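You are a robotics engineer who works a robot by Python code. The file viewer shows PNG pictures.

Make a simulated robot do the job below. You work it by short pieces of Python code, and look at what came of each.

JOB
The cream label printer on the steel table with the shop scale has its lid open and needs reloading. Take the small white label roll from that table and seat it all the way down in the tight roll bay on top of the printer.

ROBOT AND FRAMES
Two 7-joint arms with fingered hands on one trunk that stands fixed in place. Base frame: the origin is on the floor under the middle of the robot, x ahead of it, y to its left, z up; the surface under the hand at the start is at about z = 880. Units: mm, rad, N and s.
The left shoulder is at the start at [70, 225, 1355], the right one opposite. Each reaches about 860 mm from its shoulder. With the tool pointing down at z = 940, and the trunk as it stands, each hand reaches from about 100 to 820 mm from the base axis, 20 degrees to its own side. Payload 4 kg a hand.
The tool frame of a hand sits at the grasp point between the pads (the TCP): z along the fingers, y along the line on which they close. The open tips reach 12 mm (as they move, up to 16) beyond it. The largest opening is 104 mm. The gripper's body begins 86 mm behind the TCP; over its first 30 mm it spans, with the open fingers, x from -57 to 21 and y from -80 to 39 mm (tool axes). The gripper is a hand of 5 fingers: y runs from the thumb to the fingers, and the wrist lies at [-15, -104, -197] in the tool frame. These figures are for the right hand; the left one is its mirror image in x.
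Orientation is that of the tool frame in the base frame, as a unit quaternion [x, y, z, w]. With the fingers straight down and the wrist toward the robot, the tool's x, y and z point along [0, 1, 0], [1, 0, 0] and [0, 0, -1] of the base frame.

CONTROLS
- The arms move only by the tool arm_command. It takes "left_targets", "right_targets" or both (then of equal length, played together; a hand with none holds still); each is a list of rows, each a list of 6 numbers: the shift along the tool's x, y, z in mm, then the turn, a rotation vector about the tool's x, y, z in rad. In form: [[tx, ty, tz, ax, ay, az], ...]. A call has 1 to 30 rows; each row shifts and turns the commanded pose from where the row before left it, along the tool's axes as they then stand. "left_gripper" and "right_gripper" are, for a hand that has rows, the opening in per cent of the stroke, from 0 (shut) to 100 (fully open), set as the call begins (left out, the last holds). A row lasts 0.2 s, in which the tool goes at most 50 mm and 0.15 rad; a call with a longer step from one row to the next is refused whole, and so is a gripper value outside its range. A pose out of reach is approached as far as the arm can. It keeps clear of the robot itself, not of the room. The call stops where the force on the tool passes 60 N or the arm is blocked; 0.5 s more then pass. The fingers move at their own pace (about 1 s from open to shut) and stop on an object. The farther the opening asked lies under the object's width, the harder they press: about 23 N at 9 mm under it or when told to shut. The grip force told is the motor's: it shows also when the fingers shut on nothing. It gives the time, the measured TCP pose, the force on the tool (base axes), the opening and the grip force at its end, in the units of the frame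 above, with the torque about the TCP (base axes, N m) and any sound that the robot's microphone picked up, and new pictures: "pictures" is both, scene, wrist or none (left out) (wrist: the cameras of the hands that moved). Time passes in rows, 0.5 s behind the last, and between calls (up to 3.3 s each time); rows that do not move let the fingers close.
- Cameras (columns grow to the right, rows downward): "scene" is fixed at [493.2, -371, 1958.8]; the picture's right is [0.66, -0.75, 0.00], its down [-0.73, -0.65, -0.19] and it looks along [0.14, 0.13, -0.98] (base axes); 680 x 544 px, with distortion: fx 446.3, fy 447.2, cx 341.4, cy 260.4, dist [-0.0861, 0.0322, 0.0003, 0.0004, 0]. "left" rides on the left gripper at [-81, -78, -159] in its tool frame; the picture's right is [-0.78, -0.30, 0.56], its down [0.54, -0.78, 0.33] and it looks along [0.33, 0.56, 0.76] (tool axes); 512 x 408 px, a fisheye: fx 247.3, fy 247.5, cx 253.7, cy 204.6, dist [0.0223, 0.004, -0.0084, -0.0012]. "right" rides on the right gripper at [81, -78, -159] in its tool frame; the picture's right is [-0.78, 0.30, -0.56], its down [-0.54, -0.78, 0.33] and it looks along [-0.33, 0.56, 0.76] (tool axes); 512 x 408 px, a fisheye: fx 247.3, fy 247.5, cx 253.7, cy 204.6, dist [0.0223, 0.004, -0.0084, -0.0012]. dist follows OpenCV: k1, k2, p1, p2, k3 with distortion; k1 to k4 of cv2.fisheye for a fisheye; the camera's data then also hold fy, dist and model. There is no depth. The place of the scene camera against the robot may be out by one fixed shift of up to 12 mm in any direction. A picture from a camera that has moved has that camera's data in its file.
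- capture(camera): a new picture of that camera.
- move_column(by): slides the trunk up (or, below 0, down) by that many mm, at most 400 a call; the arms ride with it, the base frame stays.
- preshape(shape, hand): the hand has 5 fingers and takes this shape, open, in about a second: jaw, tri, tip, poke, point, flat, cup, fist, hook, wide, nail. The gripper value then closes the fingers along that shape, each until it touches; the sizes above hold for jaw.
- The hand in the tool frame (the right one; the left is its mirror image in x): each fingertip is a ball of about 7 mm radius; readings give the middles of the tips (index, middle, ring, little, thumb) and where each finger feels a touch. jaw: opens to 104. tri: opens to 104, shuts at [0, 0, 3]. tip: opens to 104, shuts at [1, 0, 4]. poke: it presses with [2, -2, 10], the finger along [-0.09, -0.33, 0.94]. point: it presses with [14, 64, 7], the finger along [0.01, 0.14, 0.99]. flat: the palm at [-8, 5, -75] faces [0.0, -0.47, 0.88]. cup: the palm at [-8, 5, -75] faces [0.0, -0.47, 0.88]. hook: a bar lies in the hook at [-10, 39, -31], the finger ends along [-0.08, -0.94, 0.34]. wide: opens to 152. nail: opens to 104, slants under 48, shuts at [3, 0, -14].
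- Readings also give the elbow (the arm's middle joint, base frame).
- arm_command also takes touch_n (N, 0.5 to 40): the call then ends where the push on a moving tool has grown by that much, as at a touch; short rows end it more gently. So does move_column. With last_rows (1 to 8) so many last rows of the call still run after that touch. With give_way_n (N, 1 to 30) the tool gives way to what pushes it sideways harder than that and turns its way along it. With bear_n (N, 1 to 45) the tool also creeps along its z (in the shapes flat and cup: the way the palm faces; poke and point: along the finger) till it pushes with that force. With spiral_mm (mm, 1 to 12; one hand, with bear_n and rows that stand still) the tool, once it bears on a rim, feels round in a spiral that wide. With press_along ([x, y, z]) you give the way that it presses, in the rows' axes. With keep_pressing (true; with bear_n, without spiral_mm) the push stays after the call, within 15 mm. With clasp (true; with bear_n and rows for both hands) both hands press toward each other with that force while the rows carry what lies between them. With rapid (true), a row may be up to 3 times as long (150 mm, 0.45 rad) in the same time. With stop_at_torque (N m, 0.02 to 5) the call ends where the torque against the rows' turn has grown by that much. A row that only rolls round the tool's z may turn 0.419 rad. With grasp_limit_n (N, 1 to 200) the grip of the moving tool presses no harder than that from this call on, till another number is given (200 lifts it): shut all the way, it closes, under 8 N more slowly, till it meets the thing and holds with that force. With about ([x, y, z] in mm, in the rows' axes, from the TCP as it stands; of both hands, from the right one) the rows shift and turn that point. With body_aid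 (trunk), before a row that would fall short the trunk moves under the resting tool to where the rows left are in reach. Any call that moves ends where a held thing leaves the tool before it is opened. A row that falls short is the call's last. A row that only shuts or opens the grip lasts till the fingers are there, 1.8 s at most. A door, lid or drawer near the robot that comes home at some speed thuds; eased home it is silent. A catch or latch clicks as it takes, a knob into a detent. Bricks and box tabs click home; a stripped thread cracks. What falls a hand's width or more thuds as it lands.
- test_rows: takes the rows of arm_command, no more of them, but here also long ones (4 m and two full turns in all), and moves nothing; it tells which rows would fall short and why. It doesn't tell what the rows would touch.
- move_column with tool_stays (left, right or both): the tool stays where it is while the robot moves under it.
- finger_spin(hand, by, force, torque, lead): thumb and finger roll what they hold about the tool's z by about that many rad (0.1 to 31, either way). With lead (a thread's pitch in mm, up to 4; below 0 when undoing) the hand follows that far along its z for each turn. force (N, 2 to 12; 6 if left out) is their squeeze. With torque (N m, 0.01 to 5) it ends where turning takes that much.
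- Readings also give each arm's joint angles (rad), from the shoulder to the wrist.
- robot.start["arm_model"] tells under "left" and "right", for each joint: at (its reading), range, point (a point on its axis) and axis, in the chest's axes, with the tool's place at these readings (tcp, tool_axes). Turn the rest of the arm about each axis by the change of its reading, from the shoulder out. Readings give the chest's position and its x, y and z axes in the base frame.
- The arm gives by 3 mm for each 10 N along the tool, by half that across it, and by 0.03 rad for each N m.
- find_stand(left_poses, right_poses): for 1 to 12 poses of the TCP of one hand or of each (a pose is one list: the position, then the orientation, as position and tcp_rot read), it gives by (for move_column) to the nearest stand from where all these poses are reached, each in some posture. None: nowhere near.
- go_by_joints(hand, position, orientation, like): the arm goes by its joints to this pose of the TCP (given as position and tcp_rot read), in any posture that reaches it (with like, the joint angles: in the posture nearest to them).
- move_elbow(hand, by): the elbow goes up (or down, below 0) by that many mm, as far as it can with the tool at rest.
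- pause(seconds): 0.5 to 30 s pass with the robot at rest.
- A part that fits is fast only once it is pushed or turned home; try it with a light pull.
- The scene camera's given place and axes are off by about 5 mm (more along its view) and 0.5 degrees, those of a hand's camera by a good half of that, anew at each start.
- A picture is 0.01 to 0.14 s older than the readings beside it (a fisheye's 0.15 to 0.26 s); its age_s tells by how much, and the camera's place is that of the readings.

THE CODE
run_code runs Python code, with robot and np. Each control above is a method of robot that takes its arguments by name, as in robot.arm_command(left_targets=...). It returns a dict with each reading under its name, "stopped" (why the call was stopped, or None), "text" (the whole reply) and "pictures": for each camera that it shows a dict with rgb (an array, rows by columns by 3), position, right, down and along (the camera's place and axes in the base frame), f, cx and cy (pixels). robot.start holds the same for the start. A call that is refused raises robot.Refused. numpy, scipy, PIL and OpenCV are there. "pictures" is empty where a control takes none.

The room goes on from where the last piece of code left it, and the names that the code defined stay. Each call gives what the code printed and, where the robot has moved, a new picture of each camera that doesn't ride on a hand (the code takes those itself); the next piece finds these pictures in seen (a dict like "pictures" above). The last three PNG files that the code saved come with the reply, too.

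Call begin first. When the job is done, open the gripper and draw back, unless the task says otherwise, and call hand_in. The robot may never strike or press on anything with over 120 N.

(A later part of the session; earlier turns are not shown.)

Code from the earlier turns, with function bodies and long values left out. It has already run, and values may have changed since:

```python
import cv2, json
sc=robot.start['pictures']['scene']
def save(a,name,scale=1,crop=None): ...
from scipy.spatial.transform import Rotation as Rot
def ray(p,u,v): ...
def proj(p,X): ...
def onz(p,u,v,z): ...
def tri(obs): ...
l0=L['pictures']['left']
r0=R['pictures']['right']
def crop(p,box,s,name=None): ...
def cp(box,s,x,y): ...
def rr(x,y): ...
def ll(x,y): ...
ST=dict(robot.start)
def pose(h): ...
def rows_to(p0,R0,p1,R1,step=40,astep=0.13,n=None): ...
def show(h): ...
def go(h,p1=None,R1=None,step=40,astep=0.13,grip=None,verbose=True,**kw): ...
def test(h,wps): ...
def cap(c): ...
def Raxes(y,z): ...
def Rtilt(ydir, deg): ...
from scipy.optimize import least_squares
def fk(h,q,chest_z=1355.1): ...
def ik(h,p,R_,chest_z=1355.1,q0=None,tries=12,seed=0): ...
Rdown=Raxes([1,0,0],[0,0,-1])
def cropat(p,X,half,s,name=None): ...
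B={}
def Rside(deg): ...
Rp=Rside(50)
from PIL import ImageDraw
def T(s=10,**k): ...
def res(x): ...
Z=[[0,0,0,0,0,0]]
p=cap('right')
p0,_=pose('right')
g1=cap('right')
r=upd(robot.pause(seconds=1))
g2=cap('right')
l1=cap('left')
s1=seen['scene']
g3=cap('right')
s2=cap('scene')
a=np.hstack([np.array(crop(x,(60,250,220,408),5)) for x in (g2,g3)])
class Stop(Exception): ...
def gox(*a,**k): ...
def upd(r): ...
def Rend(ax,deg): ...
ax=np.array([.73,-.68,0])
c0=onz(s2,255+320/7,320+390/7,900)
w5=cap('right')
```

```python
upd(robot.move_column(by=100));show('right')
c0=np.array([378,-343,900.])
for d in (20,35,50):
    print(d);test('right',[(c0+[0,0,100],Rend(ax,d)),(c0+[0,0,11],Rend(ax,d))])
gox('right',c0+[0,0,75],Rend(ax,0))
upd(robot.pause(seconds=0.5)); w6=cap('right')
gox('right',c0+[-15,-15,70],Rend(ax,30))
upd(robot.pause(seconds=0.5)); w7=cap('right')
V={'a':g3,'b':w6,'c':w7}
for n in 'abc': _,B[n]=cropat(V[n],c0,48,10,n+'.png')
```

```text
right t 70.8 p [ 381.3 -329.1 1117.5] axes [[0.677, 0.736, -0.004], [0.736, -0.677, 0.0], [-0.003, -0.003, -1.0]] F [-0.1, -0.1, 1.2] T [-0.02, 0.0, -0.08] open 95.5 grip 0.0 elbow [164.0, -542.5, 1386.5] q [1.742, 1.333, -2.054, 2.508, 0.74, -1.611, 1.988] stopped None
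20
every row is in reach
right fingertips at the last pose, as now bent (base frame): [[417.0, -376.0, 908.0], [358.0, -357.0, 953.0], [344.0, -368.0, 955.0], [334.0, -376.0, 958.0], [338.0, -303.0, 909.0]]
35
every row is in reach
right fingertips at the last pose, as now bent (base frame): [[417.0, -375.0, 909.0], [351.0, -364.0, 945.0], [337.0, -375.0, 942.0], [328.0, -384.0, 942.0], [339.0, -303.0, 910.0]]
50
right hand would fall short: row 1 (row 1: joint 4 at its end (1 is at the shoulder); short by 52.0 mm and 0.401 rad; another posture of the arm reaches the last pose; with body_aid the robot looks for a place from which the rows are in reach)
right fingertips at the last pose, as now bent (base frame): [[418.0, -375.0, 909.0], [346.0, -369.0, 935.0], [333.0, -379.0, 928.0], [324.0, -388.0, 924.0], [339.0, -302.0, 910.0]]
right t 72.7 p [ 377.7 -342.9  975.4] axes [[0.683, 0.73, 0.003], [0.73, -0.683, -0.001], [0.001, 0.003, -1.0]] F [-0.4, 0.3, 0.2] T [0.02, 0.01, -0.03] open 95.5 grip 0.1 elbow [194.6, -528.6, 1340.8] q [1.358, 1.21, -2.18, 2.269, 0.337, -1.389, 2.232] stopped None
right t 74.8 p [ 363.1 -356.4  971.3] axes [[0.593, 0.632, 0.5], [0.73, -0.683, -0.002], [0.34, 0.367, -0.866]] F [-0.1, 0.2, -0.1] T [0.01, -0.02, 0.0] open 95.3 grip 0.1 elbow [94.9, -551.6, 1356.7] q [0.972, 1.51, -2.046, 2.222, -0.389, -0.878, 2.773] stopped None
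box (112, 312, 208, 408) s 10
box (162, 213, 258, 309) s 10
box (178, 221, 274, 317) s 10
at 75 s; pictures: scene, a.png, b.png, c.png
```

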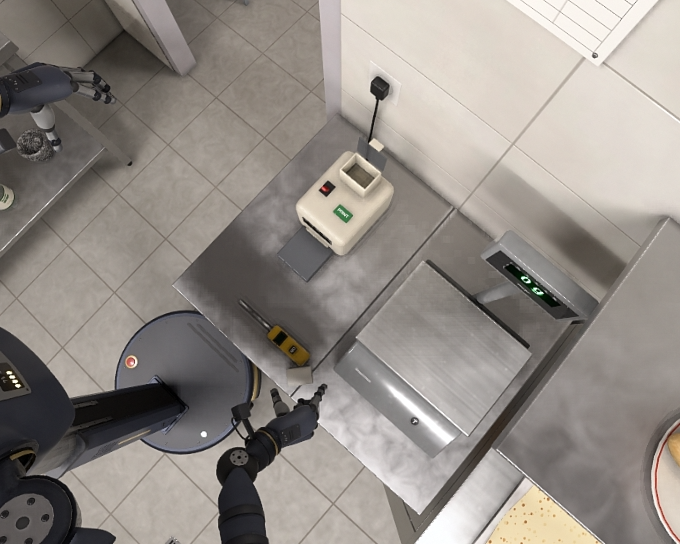

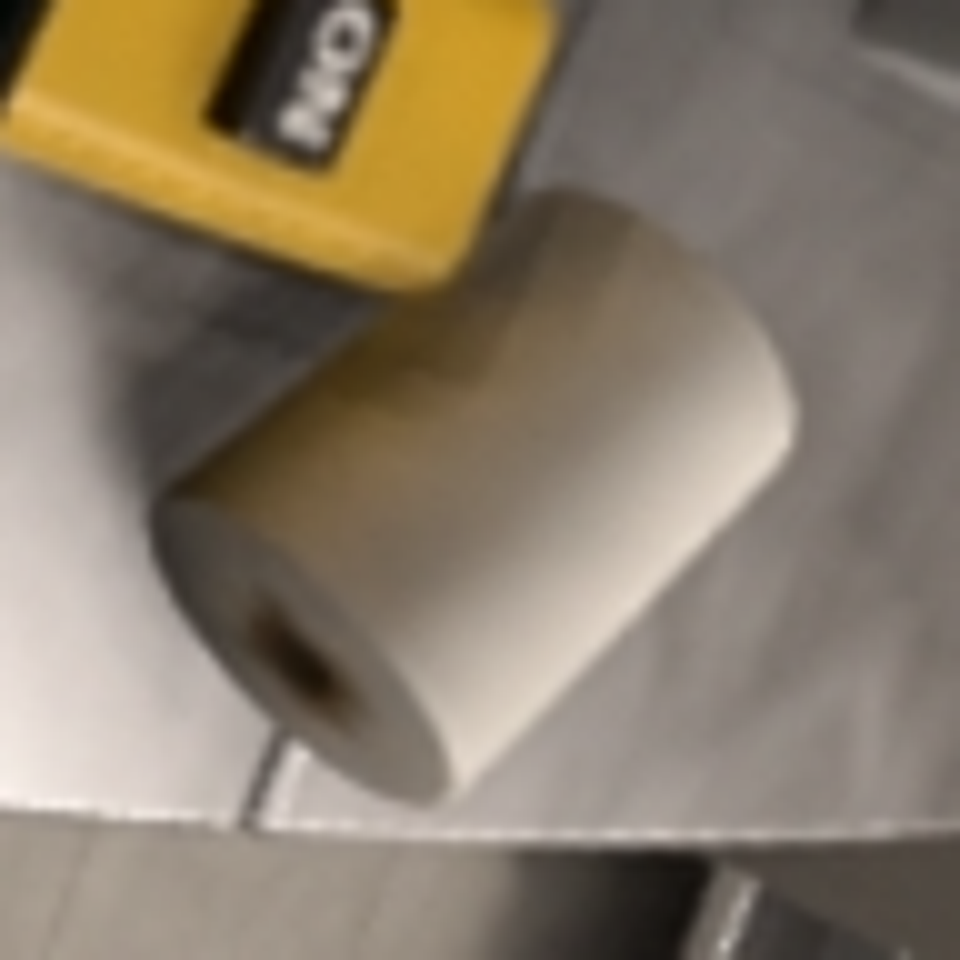

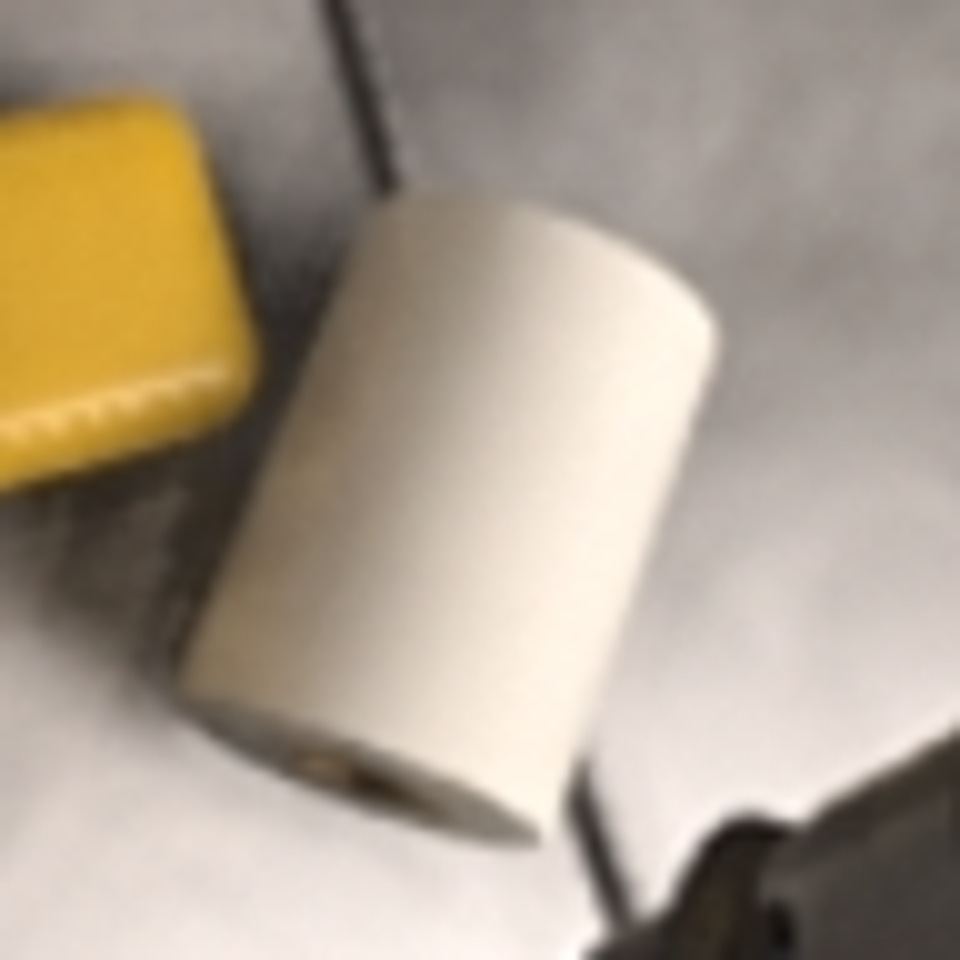

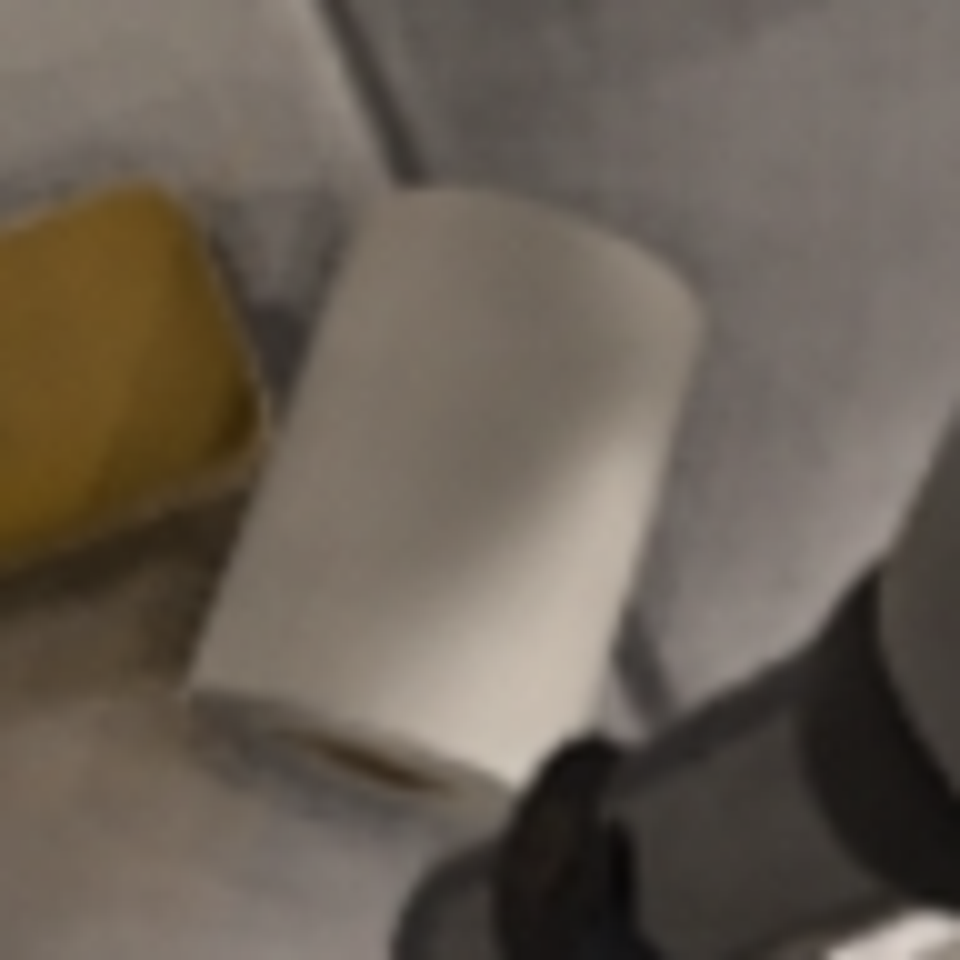

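```python
def axis_of(yaw,pitch=0): return np.array([np.cos(yaw)*np.cos(pitch),np.sin(yaw)*np.cos(pitch),np.sin(pitch)])
def cyl_res(c,a,Lh,rad,obs):
    r=[]
    for p,box,s,side,near,far in obs:
        for xy in side:
            o,d=ray(p,*cp(box,s,*xy));n=np.cross(d,a);n/=np.linalg.norm(n);r.append(abs((o-c)@n)-rad)
        for pts,sg in((near,-1),(far,1)):
            e1=np.cross(a,[0,0,1.]);e1/=np.linalg.norm(e1);e2=np.cross(a,e1);th=np.linspace(0,2*np.pi,721)[:,None]
            circ=c+sg*Lh*a+rad*(np.cos(th)*e1+np.sin(th)*e2)
            for xy in pts:
                o,d=ray(p,*cp(box,s,*xy));q=circ-o;r.append(np.min(np.linalg.norm(q-np.outer(q@d,d),axis=1)))
    return r
def draw_cyl(im,p,box,s,c,a,Lh,rad,col='red'):
    d=ImageDraw.Draw(im);e1=np.cross(a,[0,0,1.]);e1/=np.linalg.norm(e1);e2=np.cross(a,e1);th=np.linspace(0,2*np.pi,60)[:,None]
    for sg in(-1,1):
        uv=(proj(p,c+sg*Lh*a+rad*(np.cos(th)*e1+np.sin(th)*e2))+.5-np.array(box[:2]))*s
        d.line([tuple(x) for x in uv],fill=col,width=1)
    return im
obs=[(V['a'],B['a'],10,[(250,425),(330,355),(520,735),(720,520)],[(152,525),(220,635),(420,803),(400,655),(290,545)],[(570,186),(680,240),(770,335),(800,410)]),
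(V['b'],B['b'],10,[(215,600),(320,340),(590,730),(690,430)],[(185,700),(330,730),(460,783),(540,838),(350,800)],[(460,190),(560,213),(660,262),(717,325)]),
(V['c'],B['c'],10,[(225,590),(320,345),(610,665),(680,410)],[(195,690),(330,712),(470,765)],[(450,187),(560,212),(660,262),(703,315)])]
s=least_squares(lambda x:cyl_res(x[:3],axis_of(x[3]),x[4],x[5],obs),[378,-343,900,-.75,28,20],diff_step=1e-3)
print(s.x,np.degrees(s.x[3]),s.fun)
fit=s.x
ims=[np.array(draw_cyl(crop(V[n],B[n],6),V[n],B[n],6,fit[:3],axis_of(fit[3]),fit[4],fit[5])) for n in 'abc']
save(np.hstack(ims),'a.png')
for o in obs:
    s=least_squares(lambda x:cyl_res(np.array([x[0],x[1],900.5]),axis_of(x[2]),x[3],20,[o]),[378,-343,-.75,28],diff_step=1e-3);print(s.x,np.degrees(s.x[2]))
```

```text
[ 377.1 -338.6  901.1   -0.7   28.    19.6] -41.0273767120321 [ 0.2  0.6  0.6 -0.1  0.9  2.9  0.9  1.3  1.3  1.5  1.4  1.7  1.7 -0.1
  0.2  0.4  0.   0.1  1.9  1.9  0.3  1.   1.2  1.1  1.   0.6 -0.8 -0.9
  1.2  0.2  1.2  1.1  1.1  0.6  0.6  0.3  0.1]
[ 378.5 -340.7   -0.7   27.9] -39.18511298616906
[ 376.1 -338.    -0.7   28. ] -39.57899298588772
[ 378.5 -340.3   -0.7   25.1] -39.081016295048514
at 75 s; pictures: a.png
```

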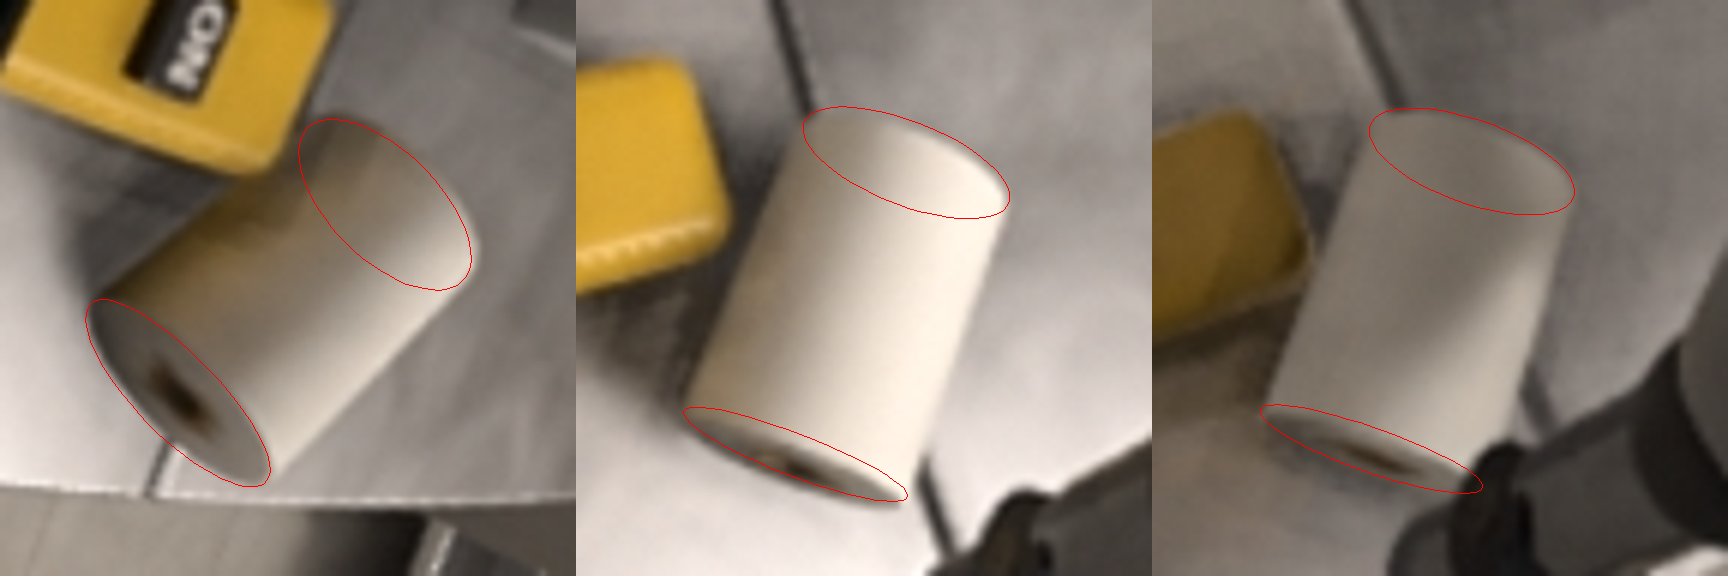

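```python
c0=np.array([377.2,-339,900.5]);ax=axis_of(np.radians(-39.5));f=np.cross(ax,[0,0,-1.])
Rg=Rend(ax,25)
pin=c0+3.5*f+[0,0,10.5]
tcp=pin-Rg.apply([0,0,3.2])
gox('right',tcp+[0,0,45],Rg,grip=78,step=20)
gox('right',tcp,Rg,step=10,touch_n=3)
gox('right',tcp,Rg)
upd(robot.pause(seconds=0.5));show('right')
print(tcp,ST['right_fingertips'])
def tips(h='right'):
    p,R_=pose(h);return p+R_.apply(ST[h+'_fingertips'])
def overlay(p,X,half,s,name,cyl=None,pts=None):
    im,box=cropat(p,X,half,s);d=ImageDraw.Draw(im)
    if cyl is not None: draw_cyl(im,p,box,s,*cyl)
    if pts is not None:
        for q in pts:
            uv=(proj(p,q)[0]+.5-np.array(box[:2]))*s;rr_=7*p['f']/np.linalg.norm(q-p['position'])*s
            d.ellipse([uv[0]-rr_,uv[1]-rr_,uv[0]+rr_,uv[1]+rr_],outline='cyan')
    im.save(name);return box
w8=cap('right');B['w8']=overlay(w8,pin,70,7,'a.png',(c0,ax,28,20),tips()[[0,4]])
```

```text
right t 76.5 p [ 380.  -336.9  957.7] axes [[0.577, 0.698, 0.424], [0.772, -0.636, -0.003], [0.268, 0.329, -0.905]] F [-0.4, 0.4, 0.1] T [0.02, 0.03, 0.01] open 80.8 grip 0.0 elbow [126.2, -546.3, 1338.6] q [0.998, 1.407, -2.025, 2.194, -0.243, -0.923, 2.608] stopped None
right t 78.6 p [ 375.5 -338.6  914.5] axes [[0.576, 0.697, 0.426], [0.771, -0.636, -0.002], [0.27, 0.33, -0.905]] F [0.1, 0.2, 0.2] T [-0.02, 0.01, 0.01] open 80.7 grip 0.1 elbow [145.2, -540.5, 1314.3] q [0.901, 1.307, -2.026, 2.068, -0.349, -0.923, 2.733] stopped None
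right t 79.2 p [ 380.1 -335.9  914.4] axes [[0.577, 0.702, 0.417], [0.772, -0.636, 0.005], [0.269, 0.319, -0.909]] F [-0.5, 0.2, 0.8] T [0.0, 0.01, 0.02] open 80.7 grip 0.1 elbow [149.8, -539.4, 1311.0] q [0.906, 1.295, -2.023, 2.066, -0.33, -0.939, 2.712] stopped None
right t 79.7 p [ 379.8 -335.9  914.4] axes [[0.577, 0.702, 0.417], [0.772, -0.636, 0.005], [0.269, 0.319, -0.909]] F [-0.7, -0.2, 0.6] T [0.02, 0.0, 0.01] open 80.7 grip 0.1 elbow [149.8, -539.4, 1311.0] q [0.906, 1.295, -2.023, 2.066, -0.33, -0.939, 2.712] stopped None
[ 378.6 -337.3  913.9] [[0.9, 48.1, 4.0], [-10.0, -4.3, -47.3], [-25.4, -6.7, -55.1], [-35.8, -8.2, -62.6], [0.1, -49.3, 2.7]]
box (177, 181, 317, 321) s 7
at 80 s; pictures: scene, a.png
```

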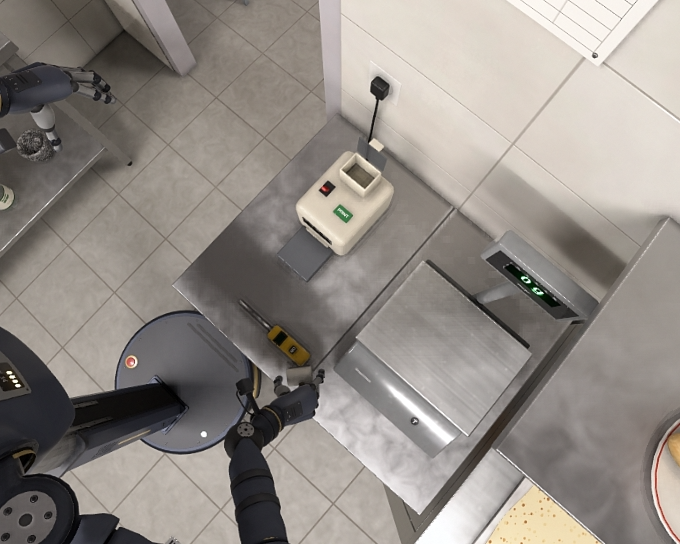

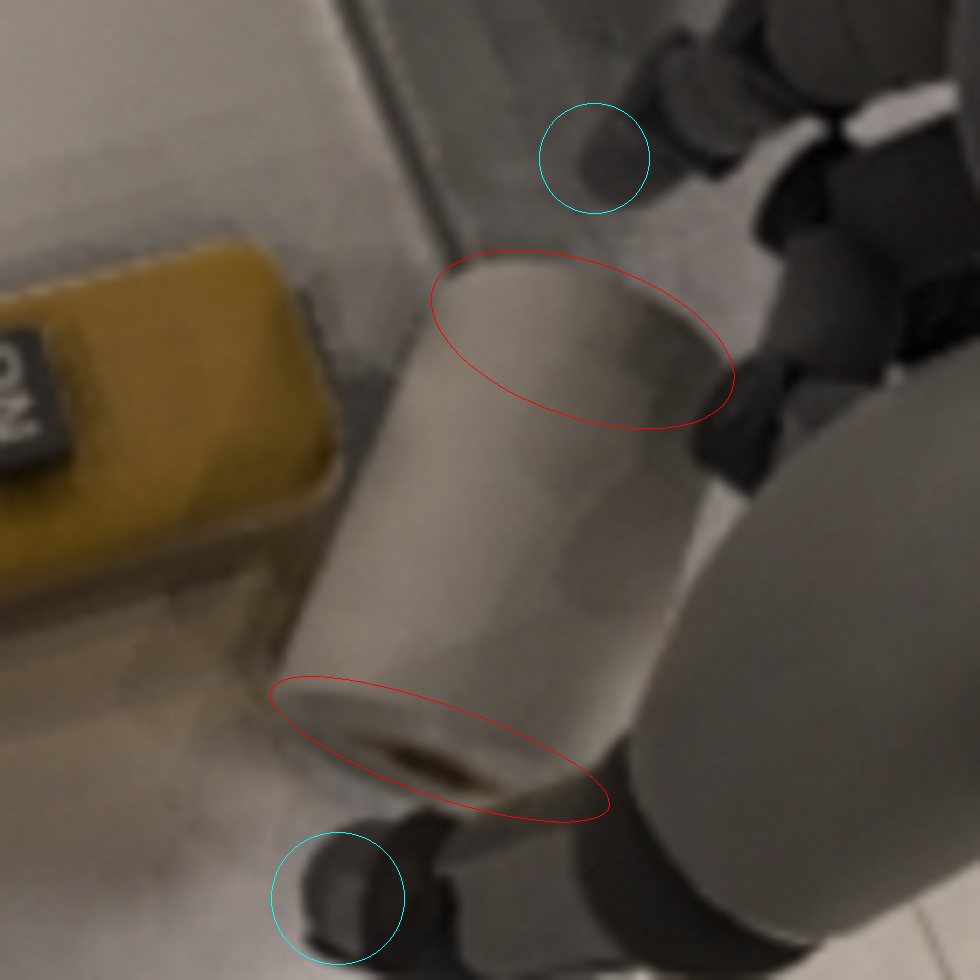

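```python
def st():
    print('t',ST['t'],'open',ST['right_opening'],'grip',ST['right_grip_force'],'tips',ST['right_fingertips'][0],ST['right_fingertips'][4],'touch',ST.get('right_touch'),'mean',ST.get('right_mean force'),'stop',ST['stopped'])
upd(robot.arm_command(right_targets=Z*4,right_gripper=63));st()
upd(robot.arm_command(right_targets=Z*8,right_gripper=0,grasp_limit_n=6));st()
h0=cap('right')
upd(robot.arm_command(right_targets=Z*4,right_gripper=0,grasp_limit_n=9));st()
p0,_=pose('right')
gox('right',p0+[0,0,7],Rg,step=4);st()
h1=cap('right')
upd(robot.pause(seconds=6));st()
h2=cap('right')
box=B['w8']
save(np.hstack([np.array(crop(x,box,4)) for x in (h0,h1,h2)]),'a.png')
```

```text
t 81.3 open 68.8 grip 0.1 tips [-0.1, 39.6, 3.6] [0.2, -40.5, 2.9] touch None mean [-0.18, 0.03, 0.13] stop None
t 83.9 open 51.7 grip 6.0 tips [0.1, 32.1, 3.7] [0.4, -34.9, 3.1] touch [[0.3, 27.9, 4.3], None, None, None, [0.1, -29.3, 2.8]] mean [0.09, 0.01, 0.02] stop None
t 84.8 open 51.1 grip 9.7 tips [0.1, 32.1, 3.7] [0.4, -34.9, 3.1] touch [[-0.2, 27.0, 4.3], None, None, None, [0.3, -29.6, 3.3]] mean [0.27, -0.14, 0.19] stop None
right t 85.6 p [ 382.3 -337.   921.6] axes [[0.576, 0.7, 0.421], [0.772, -0.635, 0.0], [0.268, 0.325, -0.907]] F [0.5, 0.2, -0.8] T [-0.01, 0.03, -0.02] open 51.1 grip 8.7 elbow [147.3, -540.5, 1316.4] q [0.916, 1.314, -2.016, 2.082, -0.318, -0.925, 2.7] stopped None
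t 85.6 open 51.1 grip 8.7 tips [0.1, 32.1, 3.7] [0.4, -34.9, 3.1] touch [[0.2, 27.1, 3.3], None, None, None, [0.0, -29.5, 2.8]] mean None stop None
t 91.6 open 51.3 grip 9.1 tips [0.1, 32.1, 3.7] [1.5, -34.7, 3.0] touch [[0.9, 27.7, 3.7], None, None, None, [1.3, -28.8, 3.5]] mean [0.03, -0.14, -0.45] stop None
at 92 s; pictures: scene, a.png
```

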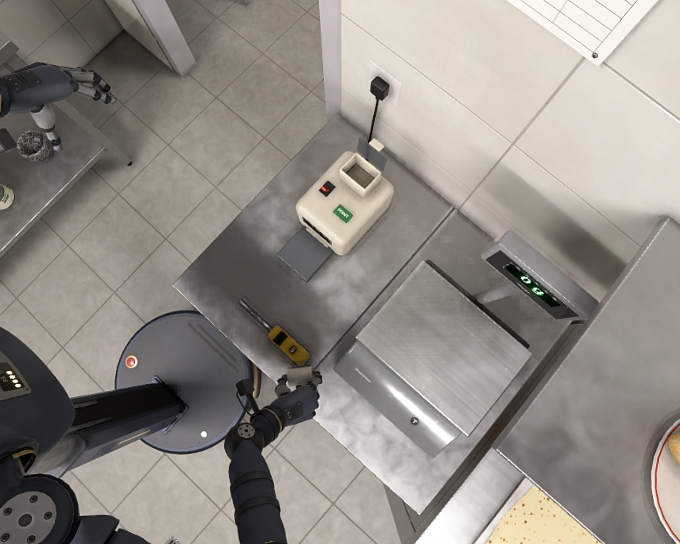

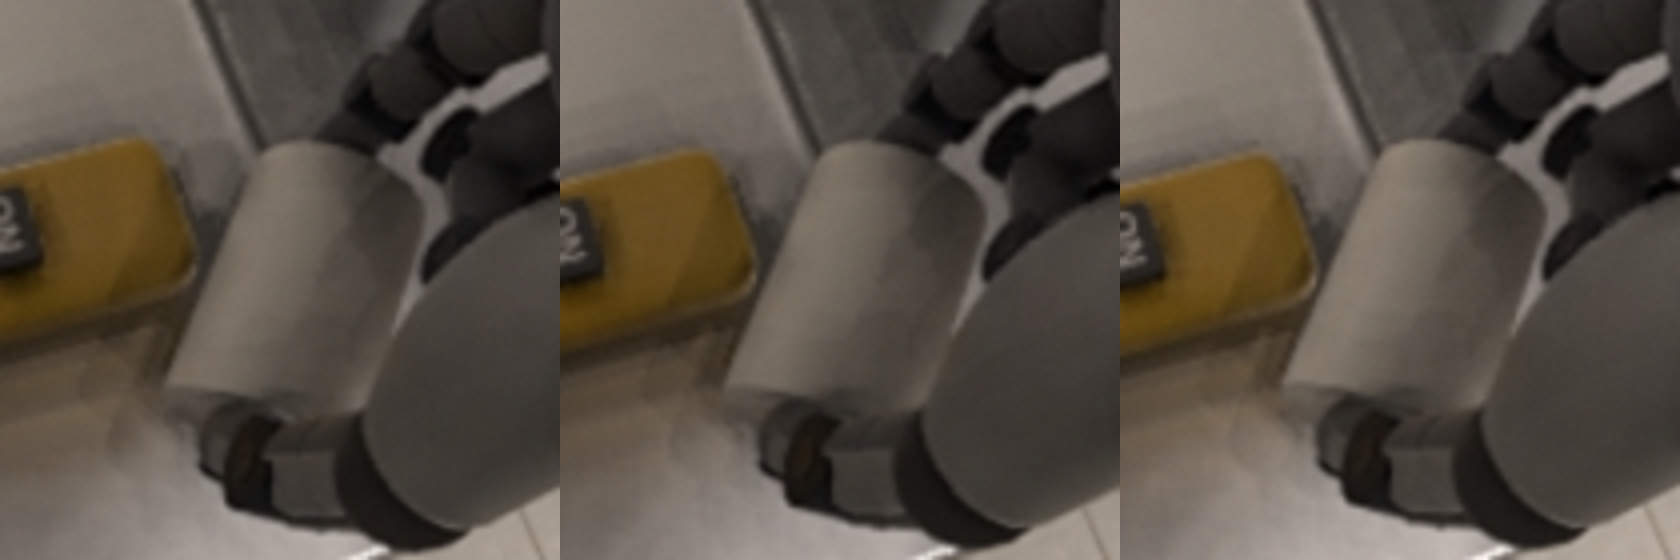

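```python
def gray(p): return cv2.cvtColor(np.asarray(p['rgb']).astype(np.uint8),cv2.COLOR_RGB2GRAY).astype(np.float32)
def shift(pa,pb,box):
    a=gray(pa)[box[1]:box[3],box[0]:box[2]];b=gray(pb)[box[1]:box[3],box[0]:box[2]]
    try:
        cc,W=cv2.findTransformECC(a,b,np.eye(2,3,dtype=np.float32),cv2.MOTION_TRANSLATION,(3,100,1e-5),None,3);return np.round(W[:,2],2).tolist()
    except Exception as e: return None
bx={'thumb':(225,282,262,308),'rollnear':(214,262,240,290),'rollfar':(236,210,262,232),'index':(262,188,300,214)}
hs=[h0,h1,h2]
for i in range(3):
    upd(robot.pause(seconds=3));st();hs.append(cap('right'))
for h in hs[1:]: print({k:shift(h0,h,b) for k,b in bx.items()})
save(np.hstack([np.array(crop(x,box,6)) for x in (h0,hs[-1])])*1.5//1,'a.png') if False else save(np.clip(np.hstack([np.array(crop(x,box,6)) for x in (h0,hs[-1])])*1.5,0,255),'a.png')
```

```text
t 94.6 open 50.5 grip 9.3 tips [0.1, 32.1, 3.7] [-0.8, -35.0, 2.5] touch [[-0.1, 26.9, 4.7], None, None, None, [-0.7, -29.8, 3.0]] mean [0.02, -0.02, -0.6] stop None
t 97.6 open 50.5 grip 9.4 tips [0.1, 32.1, 3.7] [-0.2, -34.5, 2.6] touch [[0.3, 27.7, 4.1], None, None, None, [0.1, -29.5, 3.0]] mean [-0.05, -0.23, -0.67] stop None
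t 100.6 open 50.5 grip 9.6 tips [0.1, 32.1, 3.7] [-0.2, -34.5, 2.6] touch [[0.5, 27.4, 4.9], None, None, None, [1.1, -29.0, 2.9]] mean [-0.15, 0.04, -0.58] stop None
{'thumb': [0.05999999865889549, -0.4399999976158142], 'rollnear': [-0.36000001430511475, 0.12999999523162842], 'rollfar': [-0.6899999976158142, 0.17000000178813934], 'index': [0.1899999976158142, -0.17000000178813934]}
{'thumb': [-0.28999999165534973, -1.0399999618530273], 'rollnear': [-0.7400000095367432, -0.8399999737739563], 'rollfar': [-0.6700000166893005, -0.2199999988079071], 'index': [0.25999999046325684, -0.2800000011920929]}
{'thumb': [-0.3100000023841858, -1.0299999713897705], 'rollnear': [-0.7599999904632568, -0.8299999833106995], 'rollfar': [-0.6700000166893005, -0.27000001072883606], 'index': [0.25999999046325684, -0.3100000023841858]}
{'thumb': [0.2800000011920929, -0.4300000071525574], 'rollnear': [-0.3700000047683716, 0.1599999964237213], 'rollfar': [-0.7400000095367432, 0.6499999761581421], 'index': [0.15000000596046448, 0.36000001430511475]}
{'thumb': [0.25999999046325684, -0.4699999988079071], 'rollnear': [-0.3799999952316284, 0.15000000596046448], 'rollfar': [-0.75, 0.6399999856948853], 'index': [0.15000000596046448, 0.3400000035762787]}
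at 101 s; pictures: scene, a.png
```

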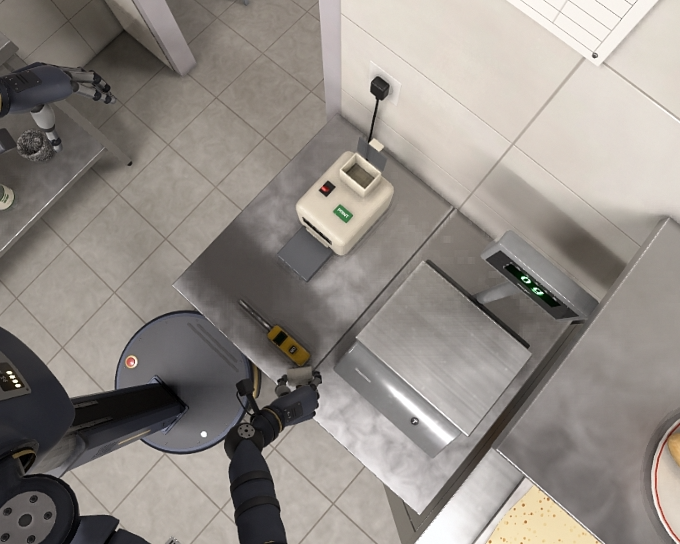

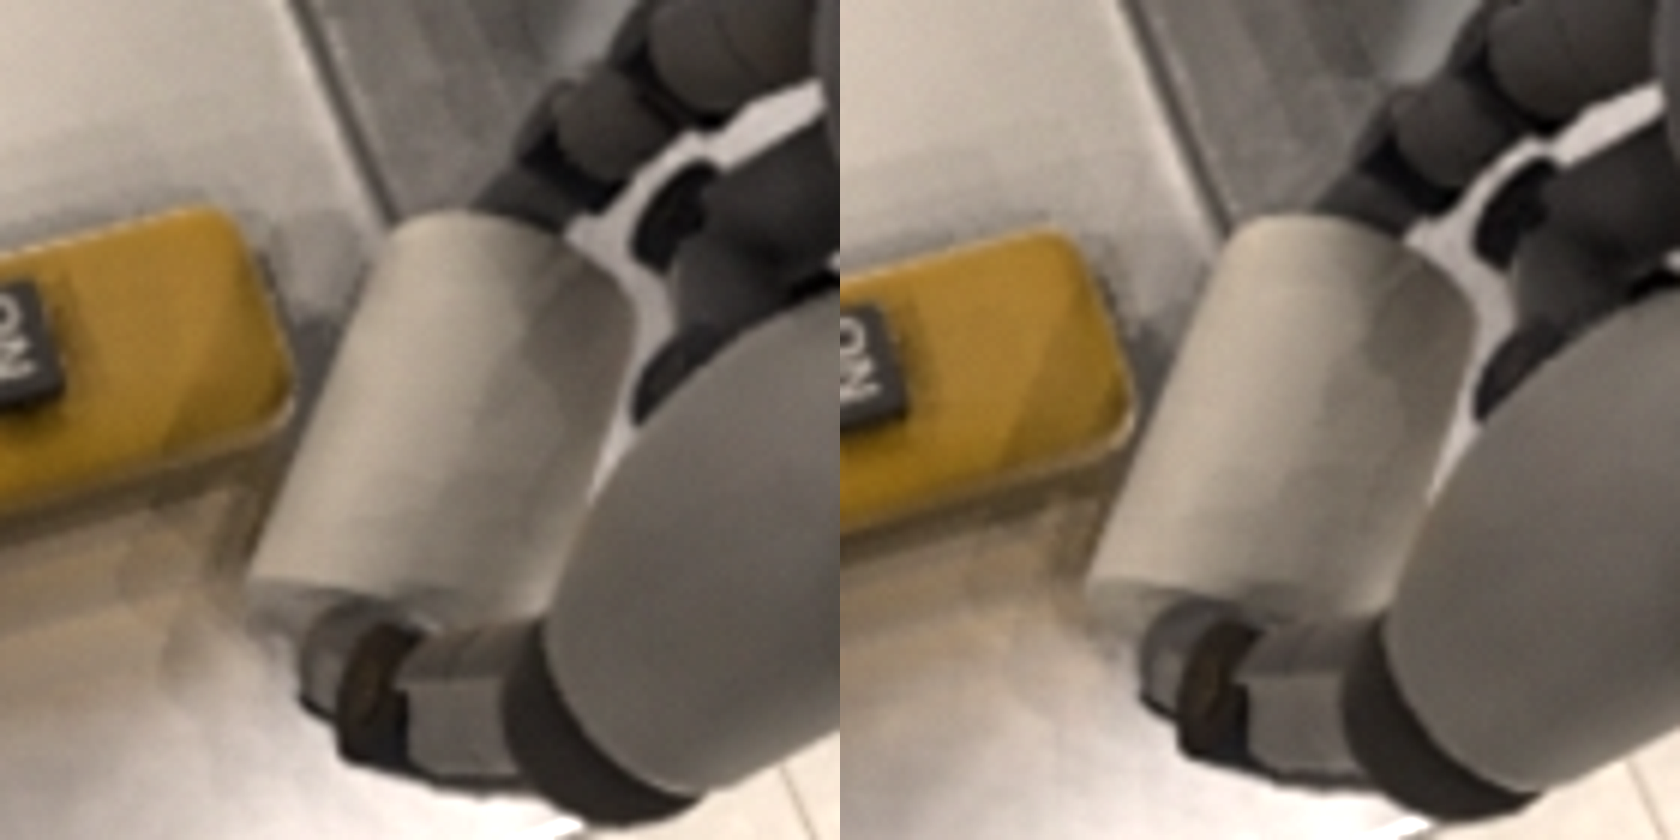

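```python
p0,_=pose('right')
Rm=Rtilt(-1,35)
test('right',[(p0+[0,0,40],Rg),([470,-290,965],Rend(axis_of(np.radians(-55)),25)),([520,-275,965],Rm),([560,-250,1100],Rtilt(-1,40))])
gox('right',p0+[0,0,40],Rg,step=8);st()
gox('right',[470,-290,965],Rend(axis_of(np.radians(-55)),25),step=10,astep=0.04);st()
h3=cap('right');print({k:shift(h0,h3,b) for k,b in bx.items()})
save(h3['rgb'],'a.png',2)
```

```text
every row is in reach
right fingertips at the last pose, as now bent (base frame): [[560.0, -282.0, 1097.0], [513.0, -248.0, 1140.0], [496.0, -246.0, 1135.0], [484.0, -244.0, 1130.0], [560.0, -215.0, 1098.0]]
right t 101.9 p [ 381.2 -335.8  960.3] axes [[0.578, 0.699, 0.422], [0.771, -0.636, -0.002], [0.267, 0.327, -0.907]] F [0.3, 0.1, -0.3] T [-0.01, 0.01, -0.03] open 50.5 grip 8.7 elbow [122.7, -548.7, 1341.3] q [0.967, 1.408, -1.977, 2.199, -0.223, -0.925, 2.583] stopped None
t 101.9 open 50.5 grip 8.7 tips [0.1, 32.1, 3.7] [0.9, -35.0, 3.1] touch [[-0.3, 28.8, 4.4], None, None, None, [0.6, -28.1, 2.9]] mean None stop None
right t 104.7 p [ 468.7 -290.6  966.6] axes [[0.741, 0.518, 0.428], [0.574, -0.819, -0.002], [0.35, 0.247, -0.904]] F [-0.1, 0.2, -0.5] T [-0.01, 0.01, -0.01] open 50.5 grip 8.7 elbow [220.1, -505.3, 1294.7] q [1.072, 1.075, -1.883, 2.079, 0.124, -1.272, 2.648] stopped None
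t 104.7 open 50.5 grip 8.7 tips [0.1, 32.1, 3.7] [0.9, -35.0, 3.1] touch [[0.1, 28.4, 3.1], None, None, None, [0.6, -29.1, 3.3]] mean None stop None
{'thumb': [-0.2199999988079071, -0.6000000238418579], 'rollnear': [-1.6100000143051147, -2.180000066757202], 'rollfar': [-0.949999988079071, 0.1599999964237213], 'index': [0.23999999463558197, 0.8700000047683716]}
at 105 s; pictures: scene, a.png
```

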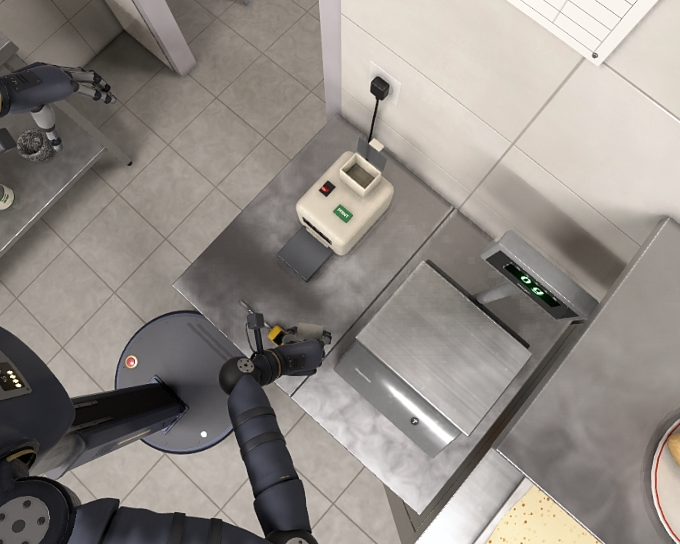

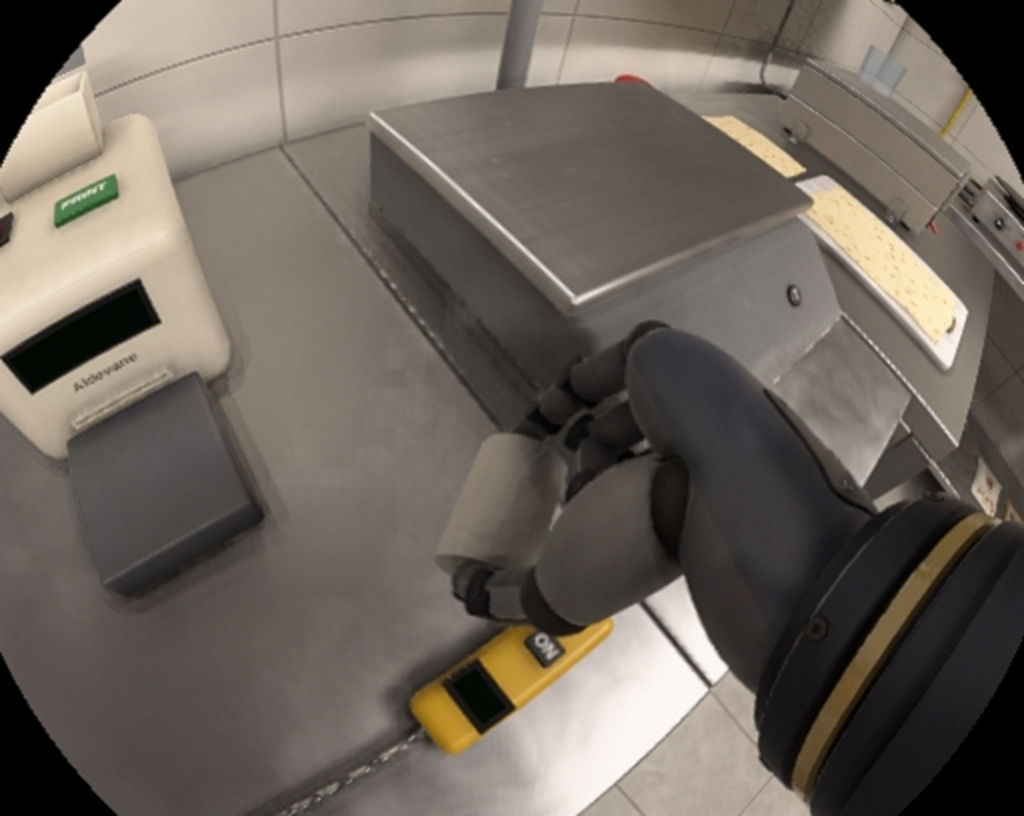

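```python
gox('right',[540,-270,970],Rm,step=10,astep=0.05);st()
h4=cap('right')
def side(ps,box,s,name,gain=1.4): save(np.clip(np.hstack([np.array(crop(x,box,s)) for x in ps])*gain,0,255),name)
side([h0,h3,h4],(200,190,300,320),6,'a.png')
test('right',[([580,-250,1110],Rtilt(-1,40)),([680,-200,1140],Rtilt(-1,48))])
```

```text
right t 107.8 p [ 541.5 -269.5  969.6] axes [[0.819, 0.004, 0.574], [0.003, -1.0, 0.003], [0.574, -0.001, -0.819]] F [-0.4, 0.6, -1.4] T [-0.03, -0.02, -0.01] open 50.3 grip 8.6 elbow [261.9, -424.0, 1204.8] q [0.805, 0.702, -1.419, 1.763, 0.159, -1.74, 2.894] stopped None
t 107.8 open 50.3 grip 8.6 tips [0.1, 32.1, 3.7] [-0.1, -35.1, 3.1] touch [[-0.1, 28.8, 3.9], None, None, None, [0.2, -28.9, 3.3]] mean None stop None
every row is in reach
right fingertips at the last pose, as now bent (base frame): [[682.0, -233.0, 1137.0], [629.0, -199.0, 1173.0], [613.0, -197.0, 1166.0], [602.0, -195.0, 1159.0], [681.0, -166.0, 1138.0]]
at 108 s; pictures: scene, a.png
```

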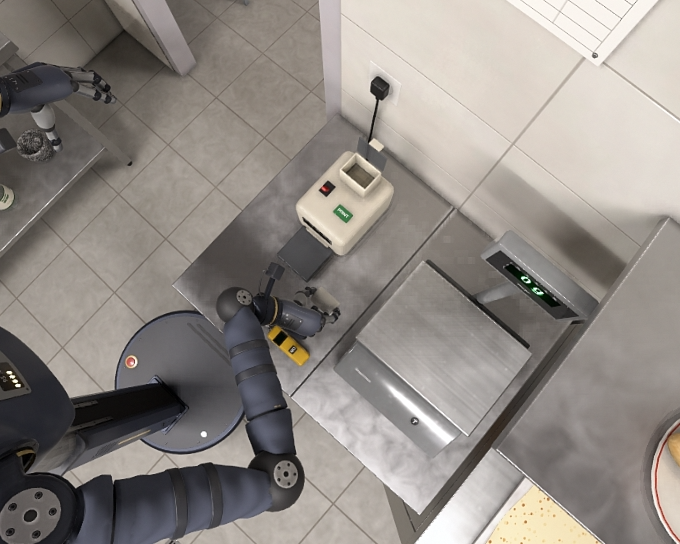

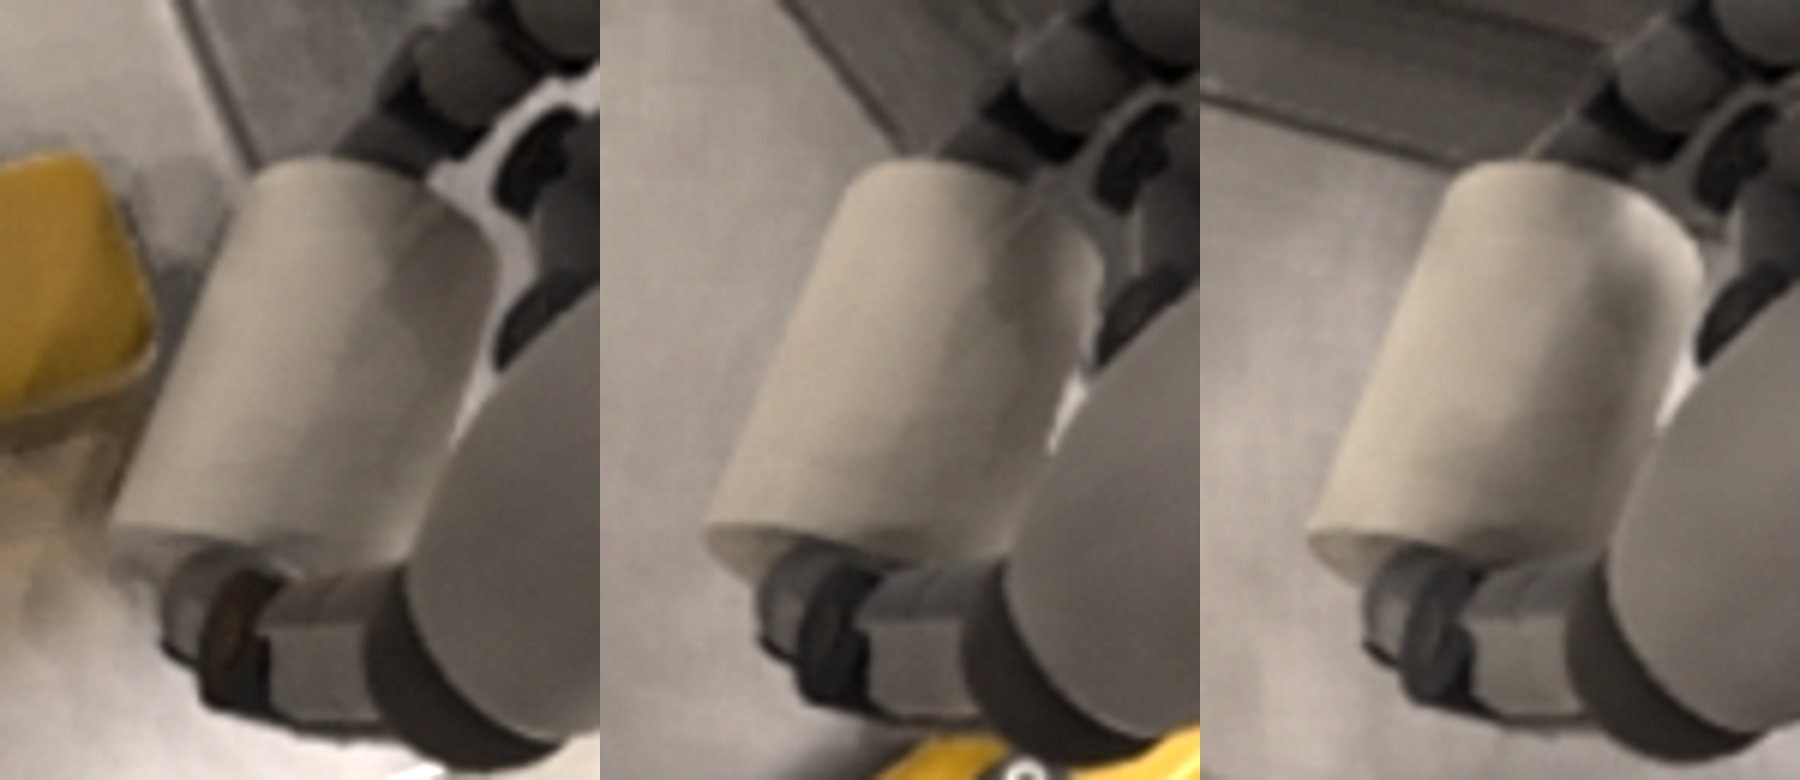

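```python
gox('right',[590,-265,1110],Rtilt(-1,40),step=15,astep=0.05);st()
gox('right',[670,-265,1140],Rtilt(-1,48),step=15,astep=0.05);st()
r=upd(robot.move_column(by=-125,tool_stays='right'));show('right');st();print(ST['chest position'],ST['left_position'])
Rins=Rtilt(-1,48)
test('right',[([780,-255,1120],Rins),([790,-152,1110],Rins),([793,-152,1060],Rins)])
```

```text
right t 110.3 p [ 589.3 -267.2 1110.3] axes [[0.765, 0.0, 0.645], [-0.004, -1.0, 0.005], [0.645, -0.006, -0.765]] F [0.2, -0.4, -0.2] T [0.0, -0.01, 0.03] open 50.4 grip 9.0 elbow [279.4, -423.1, 1223.3] q [0.901, 0.691, -1.147, 1.885, 0.169, -1.92, 2.648] stopped None
t 110.3 open 50.4 grip 9.0 tips [0.1, 32.1, 3.7] [1.0, -35.0, 3.0] touch [[0.3, 28.0, 4.0], None, None, None, [-0.4, -29.8, 3.0]] mean None stop None
right t 112.0 p [ 669.6 -264.  1138.6] axes [[0.674, -0.002, 0.739], [0.002, -1.0, -0.004], [0.739, 0.004, -0.674]] F [-1.1, 0.0, -0.1] T [0.02, -0.02, 0.0] open 50.4 grip 9.1 elbow [308.5, -399.9, 1240.1] q [1.0, 0.602, -1.154, 1.646, 0.105, -1.742, 2.639] stopped None
t 112.0 open 50.4 grip 9.1 tips [0.1, 32.1, 3.7] [1.0, -35.0, 3.0] touch [[-0.6, 28.7, 4.0], None, None, None, [0.6, -28.9, 3.1]] mean None stop None
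right t 114.3 p [ 670.  -264.8 1141.7] axes [[0.674, -0.002, 0.739], [0.002, -1.0, -0.004], [0.739, 0.004, -0.674]] F [0.4, 0.6, -0.8] T [-0.01, 0.05, 0.0] open 50.2 grip 8.8 elbow [333.4, -396.8, 1167.3] q [1.199, 0.604, -1.059, 1.723, 0.232, -1.918, 2.473] stopped None
t 114.3 open 50.2 grip 8.8 tips [0.1, 32.1, 3.7] [0.3, -35.0, 3.0] touch [[0.0, 27.5, 3.8], None, None, None, [-0.5, -29.8, 2.9]] mean None stop None
[0.0, 0.2, 1263.0] [479.2, 199.8, 1174.1]
every row is in reach
right fingertips at the last pose, as now bent (base frame): [[795.0, -184.0, 1056.0], [742.0, -149.0, 1091.0], [727.0, -147.0, 1084.0], [716.0, -145.0, 1077.0], [795.0, -117.0, 1056.0]]
at 114 s; pictures: scene
```

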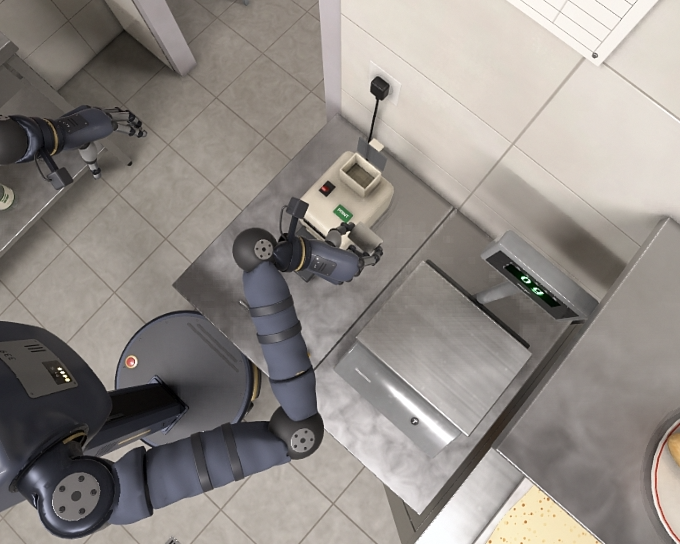

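```python
gox('right',[775,-255,1125],Rins,step=15);st()
gox('right',[783,-152,1115],Rins,step=12);st()
upd(robot.pause(seconds=0.5));k1=cap('right')
def camof(h,p,R_):
    sx=1 if h=='right' else -1
    base=dict(l0 if h=='left' else r0);p0=np.array(robot.start[h+'_position']);R0=Rot.from_quat(robot.start[h+'_tcp_rot'])
    D=R_*R0.inv();c=dict(base);c['position']=np.array(p)+D.apply(base['position']-p0)
    for k in('right','down','along'): c[k]=D.apply(base[k])
    return c
bay=np.array([795,-152,1055.])
for yaw in(-30,-45,-60):
  for t in (20,40):
    RL=Rot.from_euler('z',yaw,degrees=True)*Rot.from_euler('y',-t,degrees=True)*Rdown
    for camp in([660,130,1130],[700,130,1130]):
        pL=np.array(camp)-RL.apply([-81,-78,-159])
        print(yaw,t,camp,'tcp',pL,'wrist',pL+RL.apply([15,-104,-197]),'px',proj(camof('left',pL,RL),bay)[0],robot.find_stand(left_poses=[list(pL)+list(RL.as_quat())])['text'])
save(k1['rgb'],'a.png',2)
```

```text
right t 116.5 p [ 773.8 -255.7 1121.5] axes [[0.666, 0.001, 0.746], [0.003, -1.0, -0.001], [0.746, 0.003, -0.666]] F [0.2, 0.4, 0.0] T [0.01, 0.03, 0.02] open 50.8 grip 8.7 elbow [371.7, -333.6, 1180.9] q [1.279, 0.386, -1.091, 1.199, 0.171, -1.623, 2.416] stopped None
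t 116.5 open 50.8 grip 8.7 tips [0.1, 32.1, 3.7] [0.3, -35.0, 3.0] touch [[0.1, 26.6, 4.3], None, None, None, [0.0, -29.1, 2.6]] mean None stop None
right t 118.8 p [ 783.1 -152.1 1117.4] axes [[0.67, -0.001, 0.742], [-0.006, -1.0, 0.004], [0.742, -0.007, -0.67]] F [0.8, 0.0, 0.1] T [-0.02, 0.0, -0.01] open 50.8 grip 9.0 elbow [395.8, -242.0, 1188.6] q [1.332, 0.11, -1.134, 0.963, 0.122, -1.66, 2.478] stopped None
t 118.8 open 50.8 grip 9.0 tips [0.1, 32.1, 3.7] [0.8, -34.7, 3.3] touch [[0.0, 27.4, 3.8], None, None, None, [0.6, -30.2, 3.2]] mean None stop None
-30 20 [660, 130, 1130] tcp [ 811.1  136.3 1007.3] wrist [ 675.6  231.9 1156.8] px [403.   12.2] by: -100.0
-30 20 [700, 130, 1130] tcp [ 851.1  136.3 1007.3] wrist [ 715.6  231.9 1156.8] px [434.1   6.5] by: None
-30 40 [660, 130, 1130] tcp [ 840.8  119.2 1058.3] wrist [ 669.6  235.3 1142.4] px [450.8  82. ] by: -100.0
-30 40 [700, 130, 1130] tcp [ 880.8  119.2 1058.3] wrist [ 709.6  235.3 1142.4] px [479.6  73.3] by: None
-45 20 [660, 130, 1130] tcp [ 807.6   97.  1007.3] wrist [ 701.4  224.3 1156.8] px [341.8  38.9] by: None
-45 20 [700, 130, 1130] tcp [ 847.6   97.  1007.3] wrist [ 741.4  224.3 1156.8] px [371.2  28.2] by: None
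-45 40 [660, 130, 1130] tcp [ 831.8   72.8 1058.3] wrist [ 696.5  229.2 1142.4] px [393.2 111.6] by: None
-45 40 [700, 130, 1130] tcp [ 871.8   72.8 1058.3] wrist [ 736.5  229.2 1142.4] px [421.1 100.1] by: None
-60 20 [660, 130, 1130] tcp [ 794.    59.9 1007.3] wrist [ 724.4  210.4 1156.8] px [285.8  73.2] by: None
-60 20 [700, 130, 1130] tcp [ 834.    59.9 1007.3] wrist [ 764.4  210.4 1156.8] px [312.9  59. ] by: None
-60 40 [660, 130, 1130] tcp [ 811.1   30.2 1058.3] wrist [ 721.   216.4 1142.4] px [338.5 145.1] by: None
-60 40 [700, 130, 1130] tcp [ 851.1   30.2 1058.3] wrist [ 761.   216.4 1142.4] px [365.1 131.7] by: None
at 119 s; pictures: scene, a.png
```

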